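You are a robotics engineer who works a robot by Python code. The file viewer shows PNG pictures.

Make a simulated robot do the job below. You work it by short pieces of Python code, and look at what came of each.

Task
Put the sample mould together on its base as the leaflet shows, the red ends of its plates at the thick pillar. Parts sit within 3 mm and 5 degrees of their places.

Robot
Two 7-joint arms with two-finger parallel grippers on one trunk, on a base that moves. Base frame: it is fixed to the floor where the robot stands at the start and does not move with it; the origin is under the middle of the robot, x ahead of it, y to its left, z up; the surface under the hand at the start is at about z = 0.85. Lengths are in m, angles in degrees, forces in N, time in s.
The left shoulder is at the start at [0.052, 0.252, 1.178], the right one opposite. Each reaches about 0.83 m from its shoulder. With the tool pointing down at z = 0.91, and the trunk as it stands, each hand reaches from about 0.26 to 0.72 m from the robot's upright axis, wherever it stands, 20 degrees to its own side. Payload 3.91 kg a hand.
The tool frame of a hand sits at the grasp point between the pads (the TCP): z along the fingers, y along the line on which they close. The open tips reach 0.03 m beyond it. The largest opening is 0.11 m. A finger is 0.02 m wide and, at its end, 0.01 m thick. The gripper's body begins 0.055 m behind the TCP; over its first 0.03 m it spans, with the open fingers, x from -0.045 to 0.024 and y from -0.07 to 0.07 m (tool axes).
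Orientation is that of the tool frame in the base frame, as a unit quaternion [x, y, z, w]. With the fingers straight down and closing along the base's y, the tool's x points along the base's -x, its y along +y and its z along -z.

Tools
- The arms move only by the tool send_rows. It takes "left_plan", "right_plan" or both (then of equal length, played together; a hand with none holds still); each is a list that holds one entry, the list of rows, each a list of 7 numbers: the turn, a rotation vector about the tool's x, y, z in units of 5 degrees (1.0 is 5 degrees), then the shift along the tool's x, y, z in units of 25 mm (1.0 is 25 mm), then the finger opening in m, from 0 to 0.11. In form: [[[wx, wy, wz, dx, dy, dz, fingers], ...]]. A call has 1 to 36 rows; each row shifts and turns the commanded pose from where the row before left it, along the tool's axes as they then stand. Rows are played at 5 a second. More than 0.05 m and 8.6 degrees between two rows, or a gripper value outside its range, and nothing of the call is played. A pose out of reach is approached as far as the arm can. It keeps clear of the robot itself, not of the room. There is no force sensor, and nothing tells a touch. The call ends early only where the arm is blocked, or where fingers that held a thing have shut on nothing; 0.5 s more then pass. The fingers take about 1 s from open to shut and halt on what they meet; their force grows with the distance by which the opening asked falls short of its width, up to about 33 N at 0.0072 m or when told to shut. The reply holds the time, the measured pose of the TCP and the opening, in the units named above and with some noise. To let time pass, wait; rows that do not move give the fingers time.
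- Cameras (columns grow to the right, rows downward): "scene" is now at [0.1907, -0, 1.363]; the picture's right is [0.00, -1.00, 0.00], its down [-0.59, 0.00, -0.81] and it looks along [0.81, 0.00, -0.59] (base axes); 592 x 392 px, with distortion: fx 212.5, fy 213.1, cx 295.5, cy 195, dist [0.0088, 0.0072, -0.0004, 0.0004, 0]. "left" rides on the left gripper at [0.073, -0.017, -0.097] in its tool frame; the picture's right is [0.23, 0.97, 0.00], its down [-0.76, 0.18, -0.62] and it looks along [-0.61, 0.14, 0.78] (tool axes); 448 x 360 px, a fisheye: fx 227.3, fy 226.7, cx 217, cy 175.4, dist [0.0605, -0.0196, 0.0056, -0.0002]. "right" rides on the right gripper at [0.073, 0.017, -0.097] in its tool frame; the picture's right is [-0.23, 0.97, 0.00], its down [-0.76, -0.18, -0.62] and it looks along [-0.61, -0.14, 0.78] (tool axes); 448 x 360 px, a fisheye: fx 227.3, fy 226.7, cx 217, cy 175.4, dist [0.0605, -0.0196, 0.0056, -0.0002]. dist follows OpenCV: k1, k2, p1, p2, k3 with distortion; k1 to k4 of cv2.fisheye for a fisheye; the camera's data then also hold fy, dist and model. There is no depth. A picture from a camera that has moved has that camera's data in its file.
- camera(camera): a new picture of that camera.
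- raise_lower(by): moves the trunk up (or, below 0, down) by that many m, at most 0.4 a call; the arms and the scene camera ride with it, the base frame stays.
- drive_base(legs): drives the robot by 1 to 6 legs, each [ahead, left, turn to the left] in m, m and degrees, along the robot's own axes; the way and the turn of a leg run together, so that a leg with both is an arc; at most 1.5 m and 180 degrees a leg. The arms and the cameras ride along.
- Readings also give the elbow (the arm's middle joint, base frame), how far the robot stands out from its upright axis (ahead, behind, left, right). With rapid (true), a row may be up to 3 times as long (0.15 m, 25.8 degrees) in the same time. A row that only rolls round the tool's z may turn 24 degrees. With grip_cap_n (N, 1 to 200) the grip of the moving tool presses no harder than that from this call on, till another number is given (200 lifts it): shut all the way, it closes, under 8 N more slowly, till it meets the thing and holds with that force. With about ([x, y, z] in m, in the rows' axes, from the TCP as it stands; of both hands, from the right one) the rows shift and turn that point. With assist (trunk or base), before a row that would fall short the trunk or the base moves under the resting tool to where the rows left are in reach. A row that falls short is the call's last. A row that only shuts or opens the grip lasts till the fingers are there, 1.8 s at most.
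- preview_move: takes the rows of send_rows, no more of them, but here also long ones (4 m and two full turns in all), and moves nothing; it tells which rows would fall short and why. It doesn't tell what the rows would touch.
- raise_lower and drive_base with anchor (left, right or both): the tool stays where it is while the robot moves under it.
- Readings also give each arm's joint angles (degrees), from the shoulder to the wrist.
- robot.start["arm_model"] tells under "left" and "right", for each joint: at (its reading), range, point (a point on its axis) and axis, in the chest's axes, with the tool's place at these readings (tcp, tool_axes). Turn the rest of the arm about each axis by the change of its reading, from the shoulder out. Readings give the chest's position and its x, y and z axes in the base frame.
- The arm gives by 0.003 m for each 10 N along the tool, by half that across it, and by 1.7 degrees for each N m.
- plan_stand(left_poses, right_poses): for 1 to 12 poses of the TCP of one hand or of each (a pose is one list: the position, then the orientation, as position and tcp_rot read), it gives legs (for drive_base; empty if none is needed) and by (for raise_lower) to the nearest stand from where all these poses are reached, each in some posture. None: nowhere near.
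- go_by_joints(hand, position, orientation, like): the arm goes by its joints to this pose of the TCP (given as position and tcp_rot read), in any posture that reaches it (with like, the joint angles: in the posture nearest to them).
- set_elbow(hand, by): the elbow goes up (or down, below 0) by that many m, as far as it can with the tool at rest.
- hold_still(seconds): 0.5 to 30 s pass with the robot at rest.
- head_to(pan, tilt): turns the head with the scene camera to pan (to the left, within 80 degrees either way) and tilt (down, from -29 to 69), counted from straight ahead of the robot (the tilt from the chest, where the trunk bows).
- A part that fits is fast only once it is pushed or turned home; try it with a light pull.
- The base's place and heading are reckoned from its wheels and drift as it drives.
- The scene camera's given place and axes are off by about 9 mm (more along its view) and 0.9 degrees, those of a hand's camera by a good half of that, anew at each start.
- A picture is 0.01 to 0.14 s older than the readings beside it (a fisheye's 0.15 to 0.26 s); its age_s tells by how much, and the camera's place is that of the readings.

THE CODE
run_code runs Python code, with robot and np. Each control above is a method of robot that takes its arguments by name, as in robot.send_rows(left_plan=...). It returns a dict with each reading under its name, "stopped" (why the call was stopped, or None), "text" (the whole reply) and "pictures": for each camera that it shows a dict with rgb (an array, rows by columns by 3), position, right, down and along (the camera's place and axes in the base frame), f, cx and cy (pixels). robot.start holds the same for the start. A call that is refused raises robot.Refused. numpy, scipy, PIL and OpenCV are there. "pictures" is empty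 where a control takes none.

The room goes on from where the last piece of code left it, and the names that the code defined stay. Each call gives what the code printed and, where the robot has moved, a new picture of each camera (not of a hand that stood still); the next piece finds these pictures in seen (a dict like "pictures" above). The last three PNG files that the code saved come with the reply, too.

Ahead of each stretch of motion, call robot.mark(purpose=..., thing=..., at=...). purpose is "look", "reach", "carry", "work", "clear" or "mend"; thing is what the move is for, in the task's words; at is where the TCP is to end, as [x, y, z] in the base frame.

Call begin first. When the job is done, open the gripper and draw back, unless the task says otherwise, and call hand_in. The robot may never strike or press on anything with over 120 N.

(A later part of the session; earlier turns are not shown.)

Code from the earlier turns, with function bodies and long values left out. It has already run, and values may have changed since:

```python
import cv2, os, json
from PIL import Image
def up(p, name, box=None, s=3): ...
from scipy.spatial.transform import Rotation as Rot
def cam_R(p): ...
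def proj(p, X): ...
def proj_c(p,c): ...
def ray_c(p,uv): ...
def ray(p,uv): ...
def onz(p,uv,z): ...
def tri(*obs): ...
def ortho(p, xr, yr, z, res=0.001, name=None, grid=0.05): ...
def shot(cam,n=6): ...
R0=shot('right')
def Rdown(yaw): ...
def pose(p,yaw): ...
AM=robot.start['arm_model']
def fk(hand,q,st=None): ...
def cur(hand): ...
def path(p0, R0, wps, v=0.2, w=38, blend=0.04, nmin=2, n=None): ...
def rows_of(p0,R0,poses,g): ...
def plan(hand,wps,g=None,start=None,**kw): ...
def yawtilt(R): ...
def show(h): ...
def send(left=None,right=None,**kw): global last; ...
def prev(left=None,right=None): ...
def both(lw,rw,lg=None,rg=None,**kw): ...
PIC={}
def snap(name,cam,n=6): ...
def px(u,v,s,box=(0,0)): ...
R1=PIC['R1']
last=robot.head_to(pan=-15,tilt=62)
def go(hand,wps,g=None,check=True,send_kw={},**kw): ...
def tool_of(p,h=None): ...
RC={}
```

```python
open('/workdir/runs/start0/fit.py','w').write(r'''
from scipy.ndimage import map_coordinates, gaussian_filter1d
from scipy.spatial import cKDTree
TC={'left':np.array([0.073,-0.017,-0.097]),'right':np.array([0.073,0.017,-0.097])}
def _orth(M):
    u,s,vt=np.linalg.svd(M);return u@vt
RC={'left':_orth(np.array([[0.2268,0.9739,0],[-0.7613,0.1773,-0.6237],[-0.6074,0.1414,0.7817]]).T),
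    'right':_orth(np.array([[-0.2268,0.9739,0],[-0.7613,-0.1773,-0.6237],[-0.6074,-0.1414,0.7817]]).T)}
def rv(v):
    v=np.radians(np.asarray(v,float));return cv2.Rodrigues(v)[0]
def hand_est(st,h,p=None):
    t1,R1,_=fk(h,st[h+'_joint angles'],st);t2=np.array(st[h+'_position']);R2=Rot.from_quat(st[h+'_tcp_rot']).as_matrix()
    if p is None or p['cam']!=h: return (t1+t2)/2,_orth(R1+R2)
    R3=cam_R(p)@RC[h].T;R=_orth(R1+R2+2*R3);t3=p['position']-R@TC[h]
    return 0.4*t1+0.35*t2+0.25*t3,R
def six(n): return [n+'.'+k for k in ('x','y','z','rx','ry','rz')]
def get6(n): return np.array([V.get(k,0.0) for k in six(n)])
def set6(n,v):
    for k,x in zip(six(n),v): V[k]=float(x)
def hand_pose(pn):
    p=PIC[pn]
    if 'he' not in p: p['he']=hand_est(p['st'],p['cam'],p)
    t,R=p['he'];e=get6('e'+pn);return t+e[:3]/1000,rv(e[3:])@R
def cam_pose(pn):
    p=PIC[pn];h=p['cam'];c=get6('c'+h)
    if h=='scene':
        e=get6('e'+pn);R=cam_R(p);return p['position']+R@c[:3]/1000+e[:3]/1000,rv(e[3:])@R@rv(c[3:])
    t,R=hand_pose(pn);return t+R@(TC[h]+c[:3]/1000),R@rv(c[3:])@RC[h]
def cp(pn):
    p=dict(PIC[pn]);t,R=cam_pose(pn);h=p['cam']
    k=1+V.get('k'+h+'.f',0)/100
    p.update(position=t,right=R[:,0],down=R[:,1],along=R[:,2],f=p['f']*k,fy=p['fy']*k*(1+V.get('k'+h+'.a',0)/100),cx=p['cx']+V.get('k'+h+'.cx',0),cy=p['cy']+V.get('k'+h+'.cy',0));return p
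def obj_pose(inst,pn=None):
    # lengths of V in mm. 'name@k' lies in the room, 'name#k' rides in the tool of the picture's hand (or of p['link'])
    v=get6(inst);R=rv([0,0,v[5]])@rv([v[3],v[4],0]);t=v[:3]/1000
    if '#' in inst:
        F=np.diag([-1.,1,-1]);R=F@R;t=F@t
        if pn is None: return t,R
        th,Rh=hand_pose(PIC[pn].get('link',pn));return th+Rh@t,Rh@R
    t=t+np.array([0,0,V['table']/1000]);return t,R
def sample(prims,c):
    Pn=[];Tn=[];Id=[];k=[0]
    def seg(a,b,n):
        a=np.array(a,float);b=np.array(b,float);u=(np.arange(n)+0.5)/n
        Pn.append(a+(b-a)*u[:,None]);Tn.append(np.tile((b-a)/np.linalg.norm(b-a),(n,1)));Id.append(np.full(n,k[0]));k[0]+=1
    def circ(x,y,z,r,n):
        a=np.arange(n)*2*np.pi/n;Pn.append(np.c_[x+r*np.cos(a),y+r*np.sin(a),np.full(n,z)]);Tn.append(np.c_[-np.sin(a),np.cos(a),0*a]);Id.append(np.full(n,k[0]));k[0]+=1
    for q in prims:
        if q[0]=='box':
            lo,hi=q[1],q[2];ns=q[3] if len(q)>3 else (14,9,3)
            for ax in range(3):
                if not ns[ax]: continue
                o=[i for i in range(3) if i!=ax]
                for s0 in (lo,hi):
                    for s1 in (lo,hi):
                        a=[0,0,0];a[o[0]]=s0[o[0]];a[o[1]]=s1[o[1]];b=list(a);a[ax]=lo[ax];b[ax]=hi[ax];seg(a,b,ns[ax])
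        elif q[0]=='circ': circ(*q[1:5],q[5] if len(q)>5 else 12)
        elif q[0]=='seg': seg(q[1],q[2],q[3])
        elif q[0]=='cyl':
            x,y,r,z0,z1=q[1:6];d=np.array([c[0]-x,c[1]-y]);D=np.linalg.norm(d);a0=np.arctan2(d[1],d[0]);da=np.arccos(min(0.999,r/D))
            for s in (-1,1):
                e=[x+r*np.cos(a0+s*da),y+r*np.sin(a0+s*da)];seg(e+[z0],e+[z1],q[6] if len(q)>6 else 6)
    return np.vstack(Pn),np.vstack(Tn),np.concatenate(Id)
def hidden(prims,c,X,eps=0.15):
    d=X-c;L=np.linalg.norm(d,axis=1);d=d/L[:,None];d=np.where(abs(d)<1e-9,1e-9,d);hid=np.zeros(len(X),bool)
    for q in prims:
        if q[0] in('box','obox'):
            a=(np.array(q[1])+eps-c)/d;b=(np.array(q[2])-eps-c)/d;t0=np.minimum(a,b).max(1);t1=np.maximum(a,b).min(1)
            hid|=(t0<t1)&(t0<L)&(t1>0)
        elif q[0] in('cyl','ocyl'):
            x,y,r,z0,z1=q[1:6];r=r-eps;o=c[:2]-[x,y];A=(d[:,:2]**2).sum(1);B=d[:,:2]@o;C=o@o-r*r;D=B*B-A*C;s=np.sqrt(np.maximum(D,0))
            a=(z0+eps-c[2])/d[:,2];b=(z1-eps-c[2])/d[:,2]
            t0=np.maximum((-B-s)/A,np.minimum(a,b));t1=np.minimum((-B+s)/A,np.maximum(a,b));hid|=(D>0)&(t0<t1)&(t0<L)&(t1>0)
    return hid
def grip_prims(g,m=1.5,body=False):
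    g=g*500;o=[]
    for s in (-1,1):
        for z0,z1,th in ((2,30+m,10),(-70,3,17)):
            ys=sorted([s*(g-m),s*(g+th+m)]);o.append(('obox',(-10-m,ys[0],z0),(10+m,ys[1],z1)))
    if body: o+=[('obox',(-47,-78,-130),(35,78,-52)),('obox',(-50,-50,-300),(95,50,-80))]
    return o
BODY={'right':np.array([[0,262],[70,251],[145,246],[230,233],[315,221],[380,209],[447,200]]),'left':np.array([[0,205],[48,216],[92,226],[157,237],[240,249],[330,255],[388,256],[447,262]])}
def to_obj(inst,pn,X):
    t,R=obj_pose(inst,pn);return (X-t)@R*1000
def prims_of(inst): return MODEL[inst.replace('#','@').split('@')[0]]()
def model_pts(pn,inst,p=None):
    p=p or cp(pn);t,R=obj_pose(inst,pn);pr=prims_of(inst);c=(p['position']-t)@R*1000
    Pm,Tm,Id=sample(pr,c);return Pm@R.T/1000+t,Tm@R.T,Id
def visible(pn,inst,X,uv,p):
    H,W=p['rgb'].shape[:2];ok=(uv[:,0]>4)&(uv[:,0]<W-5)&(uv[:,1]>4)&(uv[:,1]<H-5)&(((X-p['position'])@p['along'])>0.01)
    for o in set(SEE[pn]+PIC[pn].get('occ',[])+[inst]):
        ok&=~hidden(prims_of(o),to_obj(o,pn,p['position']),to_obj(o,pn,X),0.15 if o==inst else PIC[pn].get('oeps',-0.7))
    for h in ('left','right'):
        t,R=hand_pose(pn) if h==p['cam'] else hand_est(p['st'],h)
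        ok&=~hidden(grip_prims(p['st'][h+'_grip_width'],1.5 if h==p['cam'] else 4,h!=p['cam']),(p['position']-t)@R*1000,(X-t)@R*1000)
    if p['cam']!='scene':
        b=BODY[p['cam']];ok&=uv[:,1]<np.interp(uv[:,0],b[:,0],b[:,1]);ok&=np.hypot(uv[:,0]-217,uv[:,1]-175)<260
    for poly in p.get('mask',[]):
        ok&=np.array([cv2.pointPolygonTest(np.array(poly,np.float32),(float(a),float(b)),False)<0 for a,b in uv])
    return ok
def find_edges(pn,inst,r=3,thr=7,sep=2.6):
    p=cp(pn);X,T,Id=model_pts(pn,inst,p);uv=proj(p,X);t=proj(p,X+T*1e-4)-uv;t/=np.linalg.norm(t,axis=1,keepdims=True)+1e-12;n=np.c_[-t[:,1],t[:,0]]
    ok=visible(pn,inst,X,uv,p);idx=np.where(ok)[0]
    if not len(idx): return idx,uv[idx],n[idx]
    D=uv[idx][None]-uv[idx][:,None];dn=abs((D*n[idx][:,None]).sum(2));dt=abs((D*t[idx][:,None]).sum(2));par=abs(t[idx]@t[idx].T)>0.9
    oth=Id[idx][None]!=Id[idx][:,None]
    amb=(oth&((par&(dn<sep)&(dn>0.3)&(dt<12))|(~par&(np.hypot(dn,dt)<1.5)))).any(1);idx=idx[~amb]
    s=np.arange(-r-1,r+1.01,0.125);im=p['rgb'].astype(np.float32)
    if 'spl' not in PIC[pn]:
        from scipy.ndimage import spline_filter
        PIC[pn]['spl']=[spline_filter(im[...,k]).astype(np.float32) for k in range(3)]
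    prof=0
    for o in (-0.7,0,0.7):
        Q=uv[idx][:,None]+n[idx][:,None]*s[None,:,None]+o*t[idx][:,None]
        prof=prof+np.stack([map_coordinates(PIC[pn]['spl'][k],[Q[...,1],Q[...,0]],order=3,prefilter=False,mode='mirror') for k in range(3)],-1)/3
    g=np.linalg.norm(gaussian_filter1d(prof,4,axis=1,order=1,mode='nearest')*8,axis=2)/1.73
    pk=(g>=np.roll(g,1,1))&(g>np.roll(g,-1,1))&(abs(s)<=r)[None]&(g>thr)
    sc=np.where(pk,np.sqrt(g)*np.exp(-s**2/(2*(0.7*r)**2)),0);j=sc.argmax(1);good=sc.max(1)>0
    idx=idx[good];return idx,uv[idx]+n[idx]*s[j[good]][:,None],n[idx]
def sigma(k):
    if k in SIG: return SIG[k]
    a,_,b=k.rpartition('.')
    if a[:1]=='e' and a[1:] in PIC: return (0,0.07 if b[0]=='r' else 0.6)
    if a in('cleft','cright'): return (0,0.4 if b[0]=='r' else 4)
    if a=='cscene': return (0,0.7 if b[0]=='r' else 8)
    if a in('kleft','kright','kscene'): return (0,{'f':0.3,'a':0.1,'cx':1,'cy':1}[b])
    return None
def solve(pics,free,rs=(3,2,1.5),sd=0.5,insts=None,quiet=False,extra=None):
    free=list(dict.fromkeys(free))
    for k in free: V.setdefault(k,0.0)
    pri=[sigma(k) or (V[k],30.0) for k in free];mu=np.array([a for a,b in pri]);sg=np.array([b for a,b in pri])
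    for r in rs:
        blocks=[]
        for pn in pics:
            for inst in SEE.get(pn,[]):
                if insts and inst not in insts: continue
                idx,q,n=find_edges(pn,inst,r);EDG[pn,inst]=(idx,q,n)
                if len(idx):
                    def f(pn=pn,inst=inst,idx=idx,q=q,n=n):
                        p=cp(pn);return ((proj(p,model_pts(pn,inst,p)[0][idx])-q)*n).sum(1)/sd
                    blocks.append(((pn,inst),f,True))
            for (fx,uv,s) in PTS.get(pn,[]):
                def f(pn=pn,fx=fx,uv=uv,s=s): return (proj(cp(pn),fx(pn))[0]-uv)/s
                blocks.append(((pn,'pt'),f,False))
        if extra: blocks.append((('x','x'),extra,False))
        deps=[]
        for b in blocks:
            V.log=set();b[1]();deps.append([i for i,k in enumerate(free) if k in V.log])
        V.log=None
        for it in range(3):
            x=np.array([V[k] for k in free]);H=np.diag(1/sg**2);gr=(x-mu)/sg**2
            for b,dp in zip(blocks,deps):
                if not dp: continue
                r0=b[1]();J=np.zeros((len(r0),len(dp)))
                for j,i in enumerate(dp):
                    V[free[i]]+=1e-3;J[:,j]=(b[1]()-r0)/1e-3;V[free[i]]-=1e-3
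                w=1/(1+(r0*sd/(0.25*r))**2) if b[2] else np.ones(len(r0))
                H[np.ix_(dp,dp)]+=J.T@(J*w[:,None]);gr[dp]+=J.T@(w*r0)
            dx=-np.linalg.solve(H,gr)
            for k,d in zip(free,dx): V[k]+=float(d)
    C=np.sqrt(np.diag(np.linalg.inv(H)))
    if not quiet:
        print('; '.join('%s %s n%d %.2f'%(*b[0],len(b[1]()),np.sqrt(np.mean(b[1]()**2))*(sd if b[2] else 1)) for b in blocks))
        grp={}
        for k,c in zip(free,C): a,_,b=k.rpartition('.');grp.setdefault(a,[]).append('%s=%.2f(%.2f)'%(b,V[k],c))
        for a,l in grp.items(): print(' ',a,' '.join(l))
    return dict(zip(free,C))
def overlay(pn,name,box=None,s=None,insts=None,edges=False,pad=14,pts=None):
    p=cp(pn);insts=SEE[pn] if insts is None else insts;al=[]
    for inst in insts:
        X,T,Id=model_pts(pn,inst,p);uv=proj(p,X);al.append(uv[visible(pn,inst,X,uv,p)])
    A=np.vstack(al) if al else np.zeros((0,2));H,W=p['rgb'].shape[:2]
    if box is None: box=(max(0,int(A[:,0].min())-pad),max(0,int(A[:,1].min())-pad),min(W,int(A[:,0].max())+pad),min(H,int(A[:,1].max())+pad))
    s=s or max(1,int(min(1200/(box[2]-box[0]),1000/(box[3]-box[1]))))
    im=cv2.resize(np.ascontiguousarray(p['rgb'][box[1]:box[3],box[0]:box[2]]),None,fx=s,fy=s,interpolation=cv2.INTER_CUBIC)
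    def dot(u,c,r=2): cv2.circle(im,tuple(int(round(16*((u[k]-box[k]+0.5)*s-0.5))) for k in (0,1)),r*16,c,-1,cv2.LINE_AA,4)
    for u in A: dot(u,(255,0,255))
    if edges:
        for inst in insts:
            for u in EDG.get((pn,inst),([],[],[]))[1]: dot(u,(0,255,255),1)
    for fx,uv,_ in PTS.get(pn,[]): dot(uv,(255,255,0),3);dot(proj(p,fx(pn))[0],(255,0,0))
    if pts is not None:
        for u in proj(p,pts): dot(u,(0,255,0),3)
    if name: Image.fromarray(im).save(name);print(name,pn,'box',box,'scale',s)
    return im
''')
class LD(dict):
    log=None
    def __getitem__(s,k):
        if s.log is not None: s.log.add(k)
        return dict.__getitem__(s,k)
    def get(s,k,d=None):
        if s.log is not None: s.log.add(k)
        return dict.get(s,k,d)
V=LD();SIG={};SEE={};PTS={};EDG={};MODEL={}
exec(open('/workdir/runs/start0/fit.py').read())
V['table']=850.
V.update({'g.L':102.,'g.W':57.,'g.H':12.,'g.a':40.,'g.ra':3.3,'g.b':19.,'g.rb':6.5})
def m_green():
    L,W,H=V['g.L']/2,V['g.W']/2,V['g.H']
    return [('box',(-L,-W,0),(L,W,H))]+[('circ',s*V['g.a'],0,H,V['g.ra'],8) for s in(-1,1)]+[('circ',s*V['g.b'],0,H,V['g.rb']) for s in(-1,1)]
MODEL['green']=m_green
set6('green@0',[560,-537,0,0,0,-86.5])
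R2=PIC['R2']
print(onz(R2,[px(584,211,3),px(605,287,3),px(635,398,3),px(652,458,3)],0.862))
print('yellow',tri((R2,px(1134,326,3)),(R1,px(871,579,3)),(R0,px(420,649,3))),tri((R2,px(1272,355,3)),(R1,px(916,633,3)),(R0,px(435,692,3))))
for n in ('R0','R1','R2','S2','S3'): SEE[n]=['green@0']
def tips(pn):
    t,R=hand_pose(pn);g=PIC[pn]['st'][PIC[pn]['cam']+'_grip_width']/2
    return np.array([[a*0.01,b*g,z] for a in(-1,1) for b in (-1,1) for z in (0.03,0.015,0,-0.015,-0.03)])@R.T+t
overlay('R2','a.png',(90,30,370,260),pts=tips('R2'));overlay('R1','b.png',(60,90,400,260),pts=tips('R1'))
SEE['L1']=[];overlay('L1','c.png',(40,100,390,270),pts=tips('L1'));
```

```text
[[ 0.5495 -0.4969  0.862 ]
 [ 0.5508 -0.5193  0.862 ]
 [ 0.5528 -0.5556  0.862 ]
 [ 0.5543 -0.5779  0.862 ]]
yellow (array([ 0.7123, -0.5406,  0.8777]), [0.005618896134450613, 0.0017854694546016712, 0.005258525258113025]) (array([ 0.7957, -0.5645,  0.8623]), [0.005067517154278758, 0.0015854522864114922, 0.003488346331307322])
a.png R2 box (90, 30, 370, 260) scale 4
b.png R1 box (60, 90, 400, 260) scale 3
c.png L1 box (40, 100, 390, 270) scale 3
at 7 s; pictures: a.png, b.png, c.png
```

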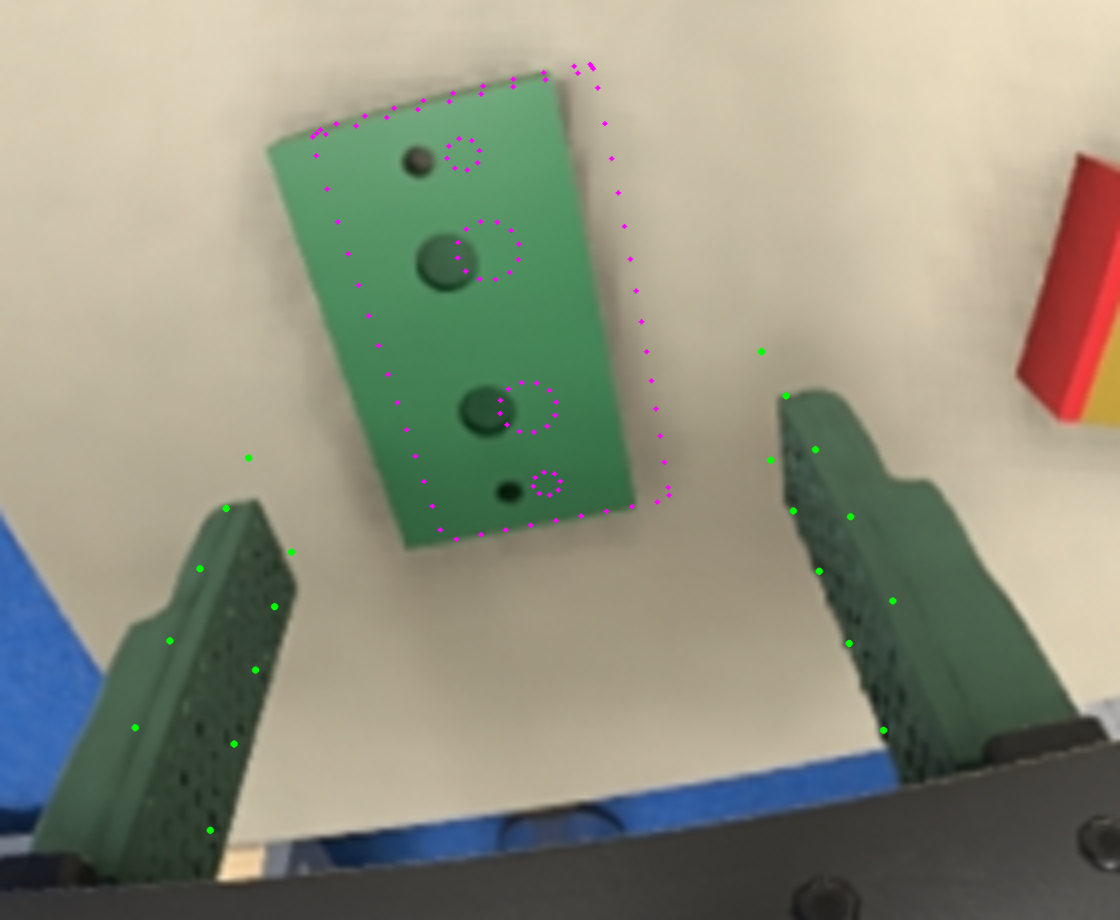

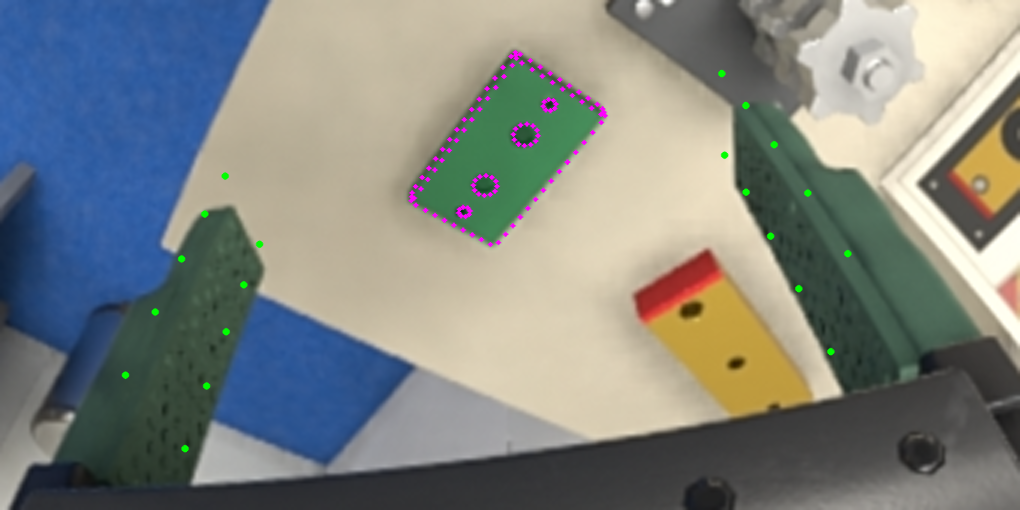

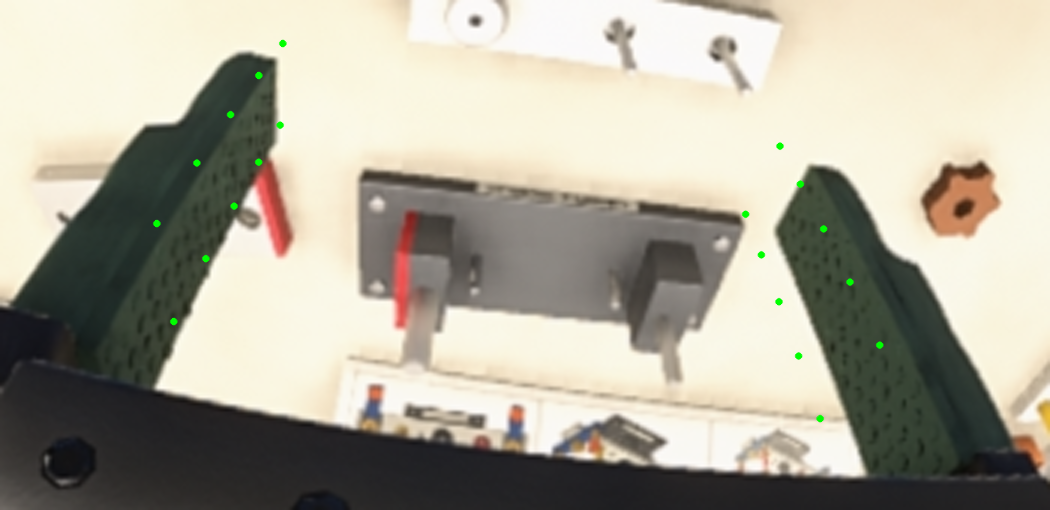

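```python
PTS={}
def addpt(pn,fx,uv,s=0.5): PTS.setdefault(pn,[]).append((fx,np.array(uv,float),s))
V.update({'f.w':10.,'f.z':29.,'f.x':0.,'f.dy':0.,'s.x':20.,'s.z':-62.,'s.y1':50.,'s.y2':25.,'s.z2':-62.})
SIG.update({'f.z':(29,2),'f.x':(0,0.3),'f.w':(10,1),'f.dy':(0,0.5)})
def ftip(a,b):
    def f(pn):
        t,R=hand_pose(pn);g=PIC[pn]['st'][PIC[pn]['cam']+'_grip_width']*500
        return t+R@np.array([V['f.x']+a*V['f.w'],b*(g+V['f.dy']),V['f.z']])/1000
    return f
def fscrew(b,k):
    def f(pn):
        t,R=hand_pose(pn);return t+R@np.array([V['s.x'],b*V['s.y%d'%k],V['s.z' if k==1 else 's.z2']])/1000
    return f
for pn,box,s,uv in (('R2',(90,30),4,[(257,498),(298,587),(778,397),(784,505)]),('R1',(60,90),3,[(233,205),(265,269),(732,104),(734,182)]),('L1',(40,100),3,[(277,59),(277,140),(809,164),(775,228)])):
    for (a,b),u in zip([(1,-1),(-1,-1),(1,1),(-1,1)],uv): addpt(pn,ftip(a,b),px(*u,s,box),0.6)
for pn,uv in (('R2',[(233,818),(378,821),(889,770),(1102,722)]),('L1',[(188,762),(440,818),(1013,853),(1154,842)])):
    for (b,k),u in zip([(-1,1),(-1,2),(1,2),(1,1)],uv): addpt(pn,fscrew(b,k),px(*u,3),1.0)
def blob(pn,uv,r=3,dark=True):
    g=PIC[pn]['rgb'].astype(float).mean(2);uv=np.array(uv,float)
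    for it in range(4):
        a=np.arange(-r-1,r+1.01,0.25);X,Y=np.meshgrid(a,a);I=map_coordinates(g,[Y+uv[1],X+uv[0]],order=1);D=np.hypot(X,Y)
        bg=np.median(I[(D>r-0.3)&(D<r+0.7)]);w=(bg-I) if dark else (I-bg);w=w*(D<r);w=np.clip(w-0.3*w.max(),0,0.4*w.max())
        uv=uv+np.array([(w*X).sum(),(w*Y).sum()])/w.sum()
    return uv
LM=[]
def landmark(name,obs,dark=True,s=0.35):
    o=[(pn,blob(pn,uv,r,dark) if r else np.array(uv)) for pn,uv,r in obs]
    if name+'.x' not in V:
        X,_=tri(*[(cp(pn),uv) for pn,uv in o])
        for k,x in zip('xyz',X): V[name+'.'+k]=float(x*1000);LM.append(name+'.'+k)
    for (pn,uv),(a,b,c) in zip(o,obs):
        if np.linalg.norm(uv-b)>1: print('moved',name,pn,uv-b)
        addpt(pn,lambda pn:np.array([V[name+'.'+k] for k in 'xyz'])/1000,uv,s if c else 0.6)
p3=lambda u,v:px(u,v,3);p25=lambda u,v:px(u,v,2.5)
landmark('gh1',[('R2',p3(584,211),6),('R1',p3(728,374),4),('S2',p25(1163,598),2.5),('S3',p25(1045,290),2.5)])
landmark('gh2',[('R2',p3(652,458),6),('R1',p3(641,481),4),('R0',p3(316,526),2.5),('S2',p25(1231,591),2.5),('S3',p25(1105,275),2.5)])
landmark('yh1',[('R2',p3(1134,326),9.5),('R1',p3(871,579),5),('R0',p3(420,649),3.5),('S2',p25(1123,497),3),('S3',p25(1021,193),3)])
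landmark('yh2',[('R2',p3(1272,355),8),('R1',p3(916,633),5),('R0',p3(435,692),3.5),('S2',p25(1107,467),3),('S3',p25(1007,162),3)])
landmark('oh1',[('R0',p3(833,256),3.5),('L0',p3(326,307),3),('S2',p25(868,711),3),('S3',p25(784,439),3)])
landmark('oh2',[('R0',p3(812,306),3.5),('L0',p3(306,342),3),('S2',p25(877,679),3),('S3',p25(791,410),3)])
landmark('wh1',[('R0',p3(1089,420),3.5),('L0',p3(555,517),3.5),('S2',p25(665,584),3),('S3',p25(567,359),3)])
landmark('wh2',[('R0',p3(1219,371),0),('L0',p3(707,517),0),('S2',p25(547,607),0),('S3',p25(445,404),0)])
landmark('rs1',[('R1',p3(950,122),5),('R0',p3(576,460),2.5),('S2',p25(1019,607),2.5)],False,0.5)
landmark('rs2',[('R1',p3(823,277),4.5),('R0',p3(464,491),2.5)],False,0.5)
landmark('rs3',[('R1',p3(1074,248),4.5),('R0',p3(617,551),3),('S2',p25(985,544),2.5),('S3',p25(887,267),2.5)],False,0.5)
landmark('bs1',[('L1',p3(497,503),4.5),('L0',p3(797,508),2.5),('R0',p3(1284,335),2.5),('S2',p25(472,631),2.5),('S3',p25(371,447),2.5)],False,0.5)
landmark('bs2',[('L1',p3(497,586),3.5),('L0',p3(779,563),0),('S2',p25(487,583),2),('S3',p25(367,392),2.5)],False,0.5)
landmark('bu',[('L1',p3(595,320),4),('L0',p3(891,407),2.5),('S2',p25(377,742),2.5),('S3',p25(310,554),2.5)])
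landmark('st',[('L1',p3(1084,508),5),('L0',p3(1126,512),4),('S2',p25(59,717),0)])
landmark('tc',[('R1',p3(342,516),0),('R0',p3(134,431),0),('S3',p25(1281,338),0)])
def E(pics): return sum([six('e'+n) for n in pics],[])
CAL=six('cleft')+six('cright')+six('cscene')+['f.w','f.z','f.x','f.dy','s.x','s.z','s.z2','s.y1','s.y2']
pics=['R0','R1','R2','L0','L1','S2','S3']
solve(pics,CAL+LM+E(pics),rs=(2,2),insts=['none']);
```

```text
moved rs1 S2 [ 5.2219 -2.3604]
moved rs3 S2 [-0.4668 -2.9911]
moved rs3 S3 [-0.4442 -1.5162]
moved bs1 S3 [-0.3318 -2.664 ]
moved bs2 L1 [-0.1999  1.2802]
R0 pt n2 0.35; R0 pt n2 0.36; R0 pt n2 0.55; R0 pt n2 0.24; R0 pt n2 0.29; R0 pt n2 0.17; R0 pt n2 0.08; R0 pt n2 2.08; R0 pt n2 0.20; R0 pt n2 1.23; R0 pt n2 0.48; R0 pt n2 0.78; R1 pt n2 0.24; R1 pt n2 0.04; R1 pt n2 1.22; R1 pt n2 0.71; R1 pt n2 0.93; R1 pt n2 0.25; R1 pt n2 0.29; R1 pt n2 0.79; R1 pt n2 0.89; R1 pt n2 0.12; R1 pt n2 0.86; R1 pt n2 0.26; R2 pt n2 0.47; R2 pt n2 0.29; R2 pt n2 0.45; R2 pt n2 1.98; R2 pt n2 0.30; R2 pt n2 0.17; R2 pt n2 0.08; R2 pt n2 0.04; R2 pt n2 0.55; R2 pt n2 0.09; R2 pt n2 0.21; R2 pt n2 0.50; L0 pt n2 0.08; L0 pt n2 0.19; L0 pt n2 0.34; L0 pt n2 0.22; L0 pt n2 0.22; L0 pt n2 0.65; L0 pt n2 0.35; L0 pt n2 0.16; L1 pt n2 0.32; L1 pt n2 0.49; L1 pt n2 0.72; L1 pt n2 0.95; L1 pt n2 0.10; L1 pt n2 0.15; L1 pt n2 0.17; L1 pt n2 0.36; L1 pt n2 0.34; L1 pt n2 0.58; L1 pt n2 0.04; L1 pt n2 0.04; S2 pt n2 0.61; S2 pt n2 0.19; S2 pt n2 0.28; S2 pt n2 0.21; S2 pt n2 0.39; S2 pt n2 0.25; S2 pt n2 0.32; S2 pt n2 0.06; S2 pt n2 1.57; S2 pt n2 3.06; S2 pt n2 0.18; S2 pt n2 0.20; S2 pt n2 0.05; S2 pt n2 0.21; S3 pt n2 0.39; S3 pt n2 0.19; S3 pt n2 0.11; S3 pt n2 0.18; S3 pt n2 0.15; S3 pt n2 0.14; S3 pt n2 0.22; S3 pt n2 0.08; S3 pt n2 0.29; S3 pt n2 0.59; S3 pt n2 0.27;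 S3 pt n2 0.17; S3 pt n2 0.74
  cleft x=-1.17(0.69) y=-2.92(0.38) z=7.31(1.54) rx=-0.34(0.11) ry=-0.55(0.15) rz=0.48(0.12)
  cright x=4.78(0.74) y=-0.78(0.30) z=-1.01(1.55) rx=0.06(0.09) ry=0.64(0.13) rz=-0.23(0.11)
  cscene x=-7.15(1.59) y=8.86(1.78) z=0.34(1.47) rx=-0.34(0.17) ry=-0.22(0.12) rz=-0.02(0.09)
  f w=9.62(0.15) z=26.74(1.51) x=0.02(0.29) dy=0.58(0.36)
  s x=23.41(0.82) z=-67.19(1.56) z2=-67.23(1.55) y1=45.60(0.66) y2=25.02(0.38)
  gh1 x=547.64(0.60) y=-490.44(0.75) z=864.70(1.91)
  gh2 x=552.79(0.64) y=-570.37(1.00) z=863.83(1.95)
  yh1 x=704.37(1.70) y=-535.39(1.37) z=876.18(2.64)
  yh2 x=768.85(2.49) y=-548.21(1.67) z=876.48(2.83)
  oh1 x=426.76(1.17) y=-126.14(0.78) z=868.31(2.71)
  oh2 x=458.47(1.30) y=-143.69(0.81) z=868.25(2.77)
  wh1 x=585.73(2.14) y=73.44(1.12) z=870.80(3.02)
  wh2 x=557.60(3.00) y=201.89(2.14) z=870.33(4.07)
  rs1 x=539.60(1.10) y=-330.08(0.85) z=874.41(2.46)
  rs2 x=549.35(1.79) y=-422.01(1.13) z=866.02(4.05)
  rs3 x=636.94(1.50) y=-321.71(0.95) z=868.33(2.45)
  bs1 x=533.13(1.67) y=276.90(1.11) z=866.85(2.47)
  bs2 x=597.81(2.35) y=281.90(1.22) z=868.34(2.83)
  bu x=413.14(1.26) y=311.53(0.89) z=879.43(2.38)
  st x=465.11(5.86) y=630.18(11.79) z=855.43(10.58)
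  tc x=420.01(1.22) y=-712.11(4.08) z=852.65(3.89)
  eR0 x=0.33(0.53) y=-0.27(0.56) z=0.12(0.54) rx=-0.02(0.06) ry=-0.03(0.06) rz=0.00(0.06)
  eR1 x=-0.65(0.49) y=0.53(0.47) z=-0.09(0.53) rx=0.03(0.07) ry=0.04(0.06) rz=0.06(0.06)
  eR2 x=0.35(0.55) y=-0.34(0.51) z=0.06(0.55) rx=-0.01(0.07) ry=-0.02(0.07) rz=-0.05(0.07)
  eL0 x=0.27(0.54) y=0.21(0.57) z=0.30(0.56) rx=0.03(0.06) ry=-0.04(0.06) rz=0.00(0.06)
  eL1 x=-0.31(0.54) y=-0.19(0.58) z=-0.32(0.57) rx=-0.01(0.07) ry=0.03(0.07) rz=-0.01(0.07)
  eS2 x=0.04(0.56) y=-0.01(0.55) z=-0.13(0.55) rx=-0.00(0.06) ry=0.01(0.06) rz=-0.02(0.06)
  eS3 x=-0.02(0.56) y=0.06(0.55) z=0.11(0.56) rx=0.01(0.06) ry=-0.01(0.06) rz=0.02(0.06)
at 7 s; pictures: none, as the robot has not moved
```

```python
def droppt(pn,uv):
    l=PTS[pn];i=int(np.argmin([np.linalg.norm(a[1]-uv) for a in l]));l.pop(i)
droppt('S2',p25(1019,607));droppt('S2',p25(985,544));droppt('S3',p25(887,267));droppt('S3',p25(371,447));droppt('L1',p3(497,586))
src=open('fit.py').read()
src=src.replace("for b in blocks))\n        grp={}","for b in blocks if b[0][1]!='pt' or abs(b[1]()).max()>2))\n        grp={}").replace("for a,l in grp.items(): print(' ',a,' '.join(l))","for a,l in grp.items():\n            if a+'.x' not in LM and not(a[:1]=='e' and a[1:] in PIC and len(pics)>4): print(' ',a,' '.join(l))")
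open('fit.py','w').write(src);exec(src)
SIG['f.z']=(28,0.3)
solve(pics,CAL+LM+E(pics),rs=(2,),insts=['none']);
lm=lambda n:np.array([V[n+'.'+k] for k in 'xyz'])
for n in ['gh1','gh2','yh1','yh2','oh1','oh2','wh1','wh2','rs1','rs2','rs3','bs1','bs2','bu','tc']: print(n,lm(n))
def from2(inst,a,b,z=0):
    c=(a+b)/2;d=b-a;set6(inst,[c[0],c[1],z,0,0,np.degrees(np.arctan2(d[1],d[0]))]);print(inst,get6(inst),np.linalg.norm(d[:2]))
from2('green@0',lm('gh1'),lm('gh2'))
V.update({'y.L':158.,'y.W':56.,'y.H':24.,'p.a':66.,'y.r1':7.,'y.r2':5.,'y.r0':5.,'y.red':3.,'w.L':158.,'w.W':56.,'w.H':20.,'w.pl':62.,'w.pw':30.,'w.pd':8.,'w.rb':3.5,'o.L':60.,'o.W':28.,'o.H':17.,'o.r':3.5,'b.H':10.,'b.rb':3.5,
 'm.L':220.,'m.W':90.,'m.H':12.,'m.r0':54.,'m.r1':78.,'m.rw':56.,'m.rh':52.,'m.ph':92.,'m.p1':6.,'m.p2':4.,'m.gh':38.,'m.gr':2.6,'m.red':3.})
def m_yellow():
    L,W,H=V['y.L']/2,V['y.W']/2,V['y.H']
    return [('box',(-L,-W,0),(L+V['y.red'],W,H),(18,9,3)),('seg',(L,-W,H),(L,W,H),8),('circ',V['p.a'],0,H,V['y.r1']),('circ',-V['p.a'],0,H,V['y.r2'],10),('circ',0,0,H,V['y.r0'],10)]
def m_white():
    L,W,H=V['w.L']/2,V['w.W']/2,V['w.H'];a,b=V['w.pl']/2,V['w.pw']/2
    return [('box',(-L,-W,0),(L+V['y.red'],W,H),(18,9,3)),('seg',(L,-W,H),(L,W,H),8),('circ',V['p.a'],0,H,V['y.r1']),('circ',-V['p.a'],0,H,V['y.r2'],10),
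      ('seg',(-a,-b,H),(a,-b,H),7),('seg',(-a,b,H),(a,b,H),7),('seg',(-a,-b,H),(-a,b,H),4),('seg',(a,-b,H),(a,b,H),4)]+[('circ',s*V['g.b'],0,H-V['w.pd'],V['w.rb'],8) for s in(-1,1)]
def m_orange():
    L,W,H=V['o.L']/2,V['o.W']/2,V['o.H']
    return [('box',(-L,-W,0),(L,W,H),(10,5,3))]+[('circ',s*V['g.b'],0,H,V['o.r'],8) for s in(-1,1)]
V['b.L']=100.;V['b.W']=56.;V['b.ra']=3.5
def m_blue():
    L,W,H=V['b.L']/2,V['b.W']/2,V['b.H']
    return [('box',(-L,-W,0),(L,W,H))]+[('circ',s*V['g.a'],0,H,V['b.ra'],8) for s in(-1,1)]+[('circ',s*V['g.b'],0,H,V['b.rb'],8) for s in(-1,1)]
def m_base():
    L,W,H=V['m.L']/2,V['m.W']/2,V['m.H'];a,b,w,h=V['m.r0'],V['m.r1'],V['m.rw']/2,V['m.rh']
    return [('box',(-L,-W,0),(L,W,H),(24,12,2)),('box',(a,-w,H),(b+V['m.red'],w,h),(4,8,6)),('box',(-b,-w,H),(-a,w,h),(4,8,6)),('seg',(b,-w,h),(b,w,h),8),('seg',(b,-w,H),(b,-w,h),6),('seg',(b,w,H),(b,w,h),6),
      ('cyl',V['p.a'],0,V['m.p1'],h,V['m.ph']),('cyl',-V['p.a'],0,V['m.p2'],h,V['m.ph2'])]+[('ocyl',s*V['g.a'],0,V['m.gr'],H,V['m.gh']) for s in (-1,1)]
V['m.ph2']=85.
MODEL.update(yellow=m_yellow,white=m_white,orange=m_orange,blue=m_blue,base=m_base)
from2('yellow@0',2*lm('yh2')-lm('yh1'),lm('yh1'));from2('white@0',lm('wh1'),lm('wh2'));from2('orange@0',lm('oh1'),lm('oh2'))
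c=cp('L1');print(onz(c,[p3(497,503),p3(497,586),p3(841,543),p3(480,478),p3(862,525),p3(480,596)],0.863))
print('pillar tops',tri((c,p3(535,668)),(cp('S3'),p25(270,370)),(cp('L0'),p3(838,603))),tri((c,p3(794,680)),(cp('S3'),p25(98,414))))
print('red top',tri((c,p3(517,553)),(cp('S3'),p25(331,415)),(cp('R0'),p3(1330,349))))
solve(pics,six('green@0')[:2]+['green@0.rz','table','g.L','g.W','g.H','g.a','g.b','g.ra','g.rb'],insts=['green@0'])
overlay('R2','a.png');overlay('R1','b.png');overlay('S2','c.png');
```

```text
R2 pt n2 1.97
  cleft x=-1.03(0.68) y=-2.88(0.38) z=8.48(0.83) rx=-0.31(0.11) ry=-0.61(0.15) rz=0.48(0.12)
  cright x=4.83(0.73) y=-0.78(0.31) z=0.18(0.88) rx=0.06(0.09) ry=0.62(0.13) rz=-0.24(0.11)
  cscene x=-6.92(1.62) y=8.38(1.75) z=1.27(1.23) rx=-0.41(0.17) ry=-0.21(0.12) rz=-0.05(0.09)
  f w=9.63(0.15) z=27.93(0.30) x=-0.00(0.29) dy=0.60(0.35)
  s x=23.53(0.82) z=-66.07(0.81) z2=-66.12(0.80) y1=45.56(0.65) y2=24.99(0.38)
gh1 [ 547.6807 -490.4252  864.1364]
gh2 [ 552.8062 -570.2024  863.1712]
yh1 [ 704.3779 -535.4202  875.1585]
yh2 [ 769.1029 -548.3656  875.239 ]
oh1 [ 426.383  -126.1045  868.7407]
oh2 [ 457.9876 -143.5888  868.7098]
wh1 [585.0817  73.0143 870.8771]
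wh2 [557.0906 201.2099 870.2928]
rs1 [ 543.1347 -328.9175  864.9488]
rs2 [ 549.8667 -422.3033  863.7637]
rs3 [ 636.7698 -322.0695  865.2647]
bs1 [532.9035 276.8025 866.5367]
bs2 [600.0981 283.1774 864.1919]
bu [413.5515 311.3857 878.2377]
tc [ 420.1824 -712.0702  851.6743]
green@0 [ 550.2434 -530.3138    0.        0.        0.      -86.3239] 79.94173005125143
yellow@0 [ 769.1029 -548.3656    0.        0.        0.      168.6897] 132.0137341206877
white@0 [571.0861 137.1121   0.       0.       0.     102.317 ] 131.2159520170915
orange@0 [ 442.1853 -134.8467    0.        0.        0.      -28.9522] 36.11861971173165
[[0.536  0.2766 0.863 ]
 [0.6006 0.2814 0.863 ]
 [0.5216 0.4748 0.863 ]
 [0.5209 0.2659 0.863 ]
 [0.5061 0.4817 0.863 ]
 [0.612  0.2713 0.863 ]]
pillar tops (array([0.564 , 0.3113, 0.9479]), [0.0020615014777727422, 0.0004427864413478108, 0.0024920332841073486]) (array([0.5537, 0.4437, 0.9435]), [0.0002036426885931017, 0.00020364268859310417])
red top (array([0.5312, 0.2906, 0.908 ]), [0.003777973428959664, 0.007893963217577528, 0.004925229292754554])
R0 green@0 n8 0.38; R1 green@0 n61 0.33; R2 green@0 n94 0.19; R2 pt n2 1.97; S2 green@0 n40 0.35; S3 green@0 n38 0.35
  green@0 x=550.41(0.06) y=-530.35(0.15) rz=-86.45(0.10)
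   table=851.87(0.54)
  g L=101.40(0.42) W=57.96(0.17) H=11.24(0.58) a=39.93(0.16) b=17.92(0.12) ra=2.96(0.11) rb=6.40(0.09)
a.png R2 box (142, 33, 262, 180) scale 6
b.png R1 box (181, 92, 275, 185) scale 10
c.png S2 box (438, 214, 518, 263) scale 15
at 7 s; pictures: a.png, b.png, c.png
```

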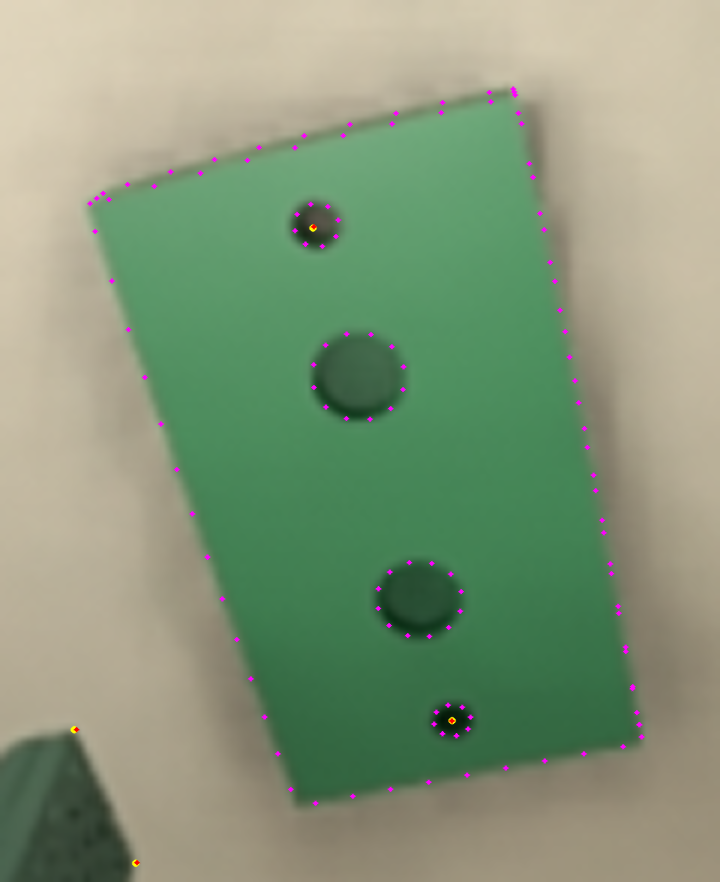

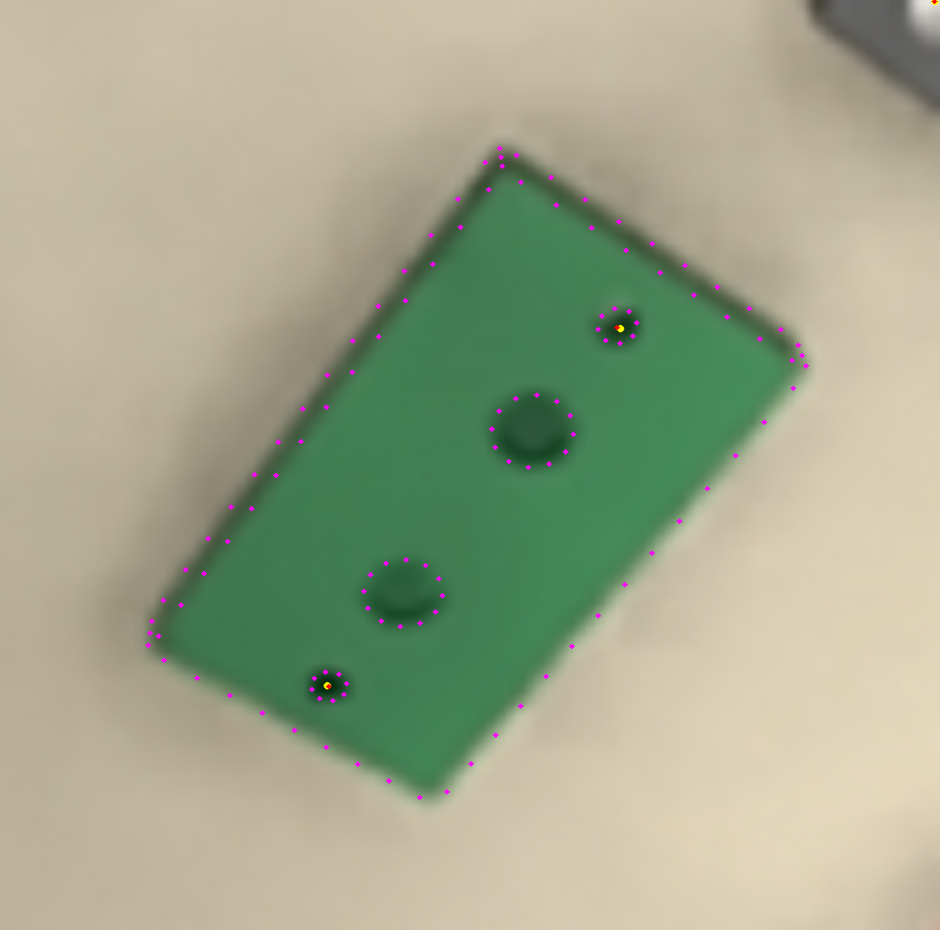

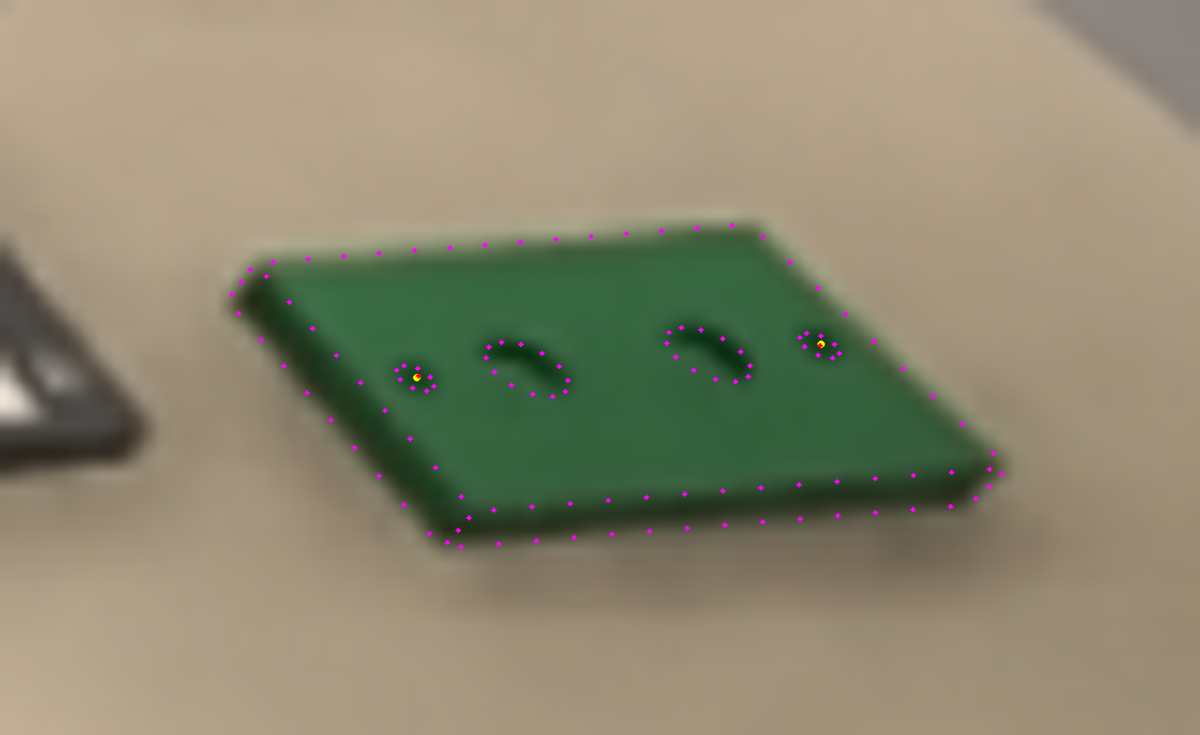

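```python
SIG['f.z']=(29.7,0.2)
set6('base@0',[560.5,378,0,0,0,-85.9]);V['m.ph']=95.;V['m.ph2']=90.;V['m.rh']=50.
for n in ('L0','L1','S2','S3','R0'): SEE[n]=SEE.get(n,[])+['base@0','white@0']
for n in ('R0','L0','S2','S3'): SEE[n]+=['orange@0']
for n in ('R0','R1','R2','S2','S3'): SEE[n]+=['yellow@0']
SEE['L1'].remove('white@0');SEE['L0'].remove('white@0')
def xyr(i): return [i+'.x',i+'.y',i+'.rz']
DG=['g.L','g.W','g.H','g.a','g.b','g.ra','g.rb'];DY=['y.L','y.W','y.H','p.a','y.r1','y.r2','y.r0','y.red'];DW=['w.L','w.W','w.H','w.pl','w.pw','w.pd'];DO=['o.L','o.W','o.H']
DM=['m.L','m.W','m.H','m.r0','m.r1','m.rw','m.rh','m.p1','m.p2','m.red']
solve(pics,xyr('base@0')+xyr('white@0')+xyr('orange@0')+xyr('yellow@0')+DY+DW+DO+DM,rs=(4,3,2),quiet=True)
solve(pics,CAL+LM+E(pics)+['table']+xyr('green@0')+xyr('base@0')+xyr('white@0')+xyr('orange@0')+xyr('yellow@0')+DG+DY+DW+DO+DM,rs=(2,1.5,1.5))
overlay('L1','a.png');overlay('R2','b.png',insts=['yellow@0']);overlay('S3','c.png',insts=['base@0','white@0']);
```

```text
R0 green@0 n9 0.33; R0 base@0 n76 0.54; R0 white@0 n87 0.22; R0 orange@0 n31 0.37; R0 yellow@0 n65 0.21; R1 green@0 n61 0.31; R1 yellow@0 n43 0.18; R2 green@0 n94 0.18; R2 yellow@0 n74 0.22; R2 pt n2 1.99; L0 base@0 n59 0.21; L0 orange@0 n35 0.39; L1 base@0 n158 0.31; S2 green@0 n40 0.32; S2 base@0 n130 0.21; S2 white@0 n80 0.20; S2 orange@0 n50 0.32; S2 yellow@0 n67 0.22; S3 green@0 n38 0.34; S3 base@0 n139 0.29; S3 white@0 n80 0.23; S3 orange@0 n50 0.30; S3 yellow@0 n66 0.24
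  cleft x=-1.29(0.58) y=-2.89(0.34) z=10.28(0.75) rx=-0.32(0.09) ry=-0.55(0.12) rz=0.49(0.09)
  cright x=4.51(0.61) y=-0.65(0.26) z=2.06(0.79) rx=0.13(0.07) ry=0.66(0.10) rz=-0.23(0.09)
  cscene x=-7.56(1.00) y=9.52(1.04) z=2.41(0.96) rx=-0.44(0.10) ry=-0.16(0.08) rz=-0.05(0.08)
  f w=9.61(0.14) z=29.65(0.20) x=-0.07(0.29) dy=0.54(0.32)
  s x=23.17(0.73) z=-64.15(0.71) z2=-64.20(0.70) y1=45.66(0.61) y2=25.05(0.35)
   table=849.84(1.17)
  green@0 x=550.26(0.52) y=-530.74(0.68) rz=-86.48(0.14)
  base@0 x=558.60(1.13) y=377.13(0.86) rz=-85.83(0.12)
  white@0 x=572.50(0.96) y=138.02(0.68) rz=102.34(0.17)
  orange@0 x=442.44(0.65) y=-135.30(0.50) rz=-28.93(0.43)
  yellow@0 x=769.50(0.89) y=-548.99(0.89) rz=168.69(0.14)
  g L=101.45(0.49) W=57.97(0.23) H=11.43(0.53) a=39.92(0.19) b=17.94(0.12) ra=2.98(0.11) rb=6.39(0.09)
  y L=152.72(0.85) W=57.88(0.25) H=23.06(0.29) r1=7.27(0.17) r2=4.62(0.26) r0=5.94(0.19) red=6.14(0.34)
  p a=66.19(0.19)
  w L=165.06(0.89) W=59.79(0.65) H=16.74(0.37) pl=65.40(0.64) pw=32.10(0.60) pd=8.00(30.00)
  o L=62.51(0.67) W=31.91(0.36) H=14.78(0.81)
  m L=219.74(0.67) W=89.54(0.39) H=11.50(0.31) r0=55.82(0.21) r1=82.09(0.25) rw=57.34(0.38) rh=47.54(0.33) p1=7.26(0.22) p2=4.66(0.20) red=-0.15(0.25)
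a.png L1 box (144, 141, 301, 238) scale 7
b.png R2 box (330, 54, 448, 160) scale 9
c.png S3 box (25, 120, 251, 215) scale 5
at 7 s; pictures: a.png, b.png, c.png
```

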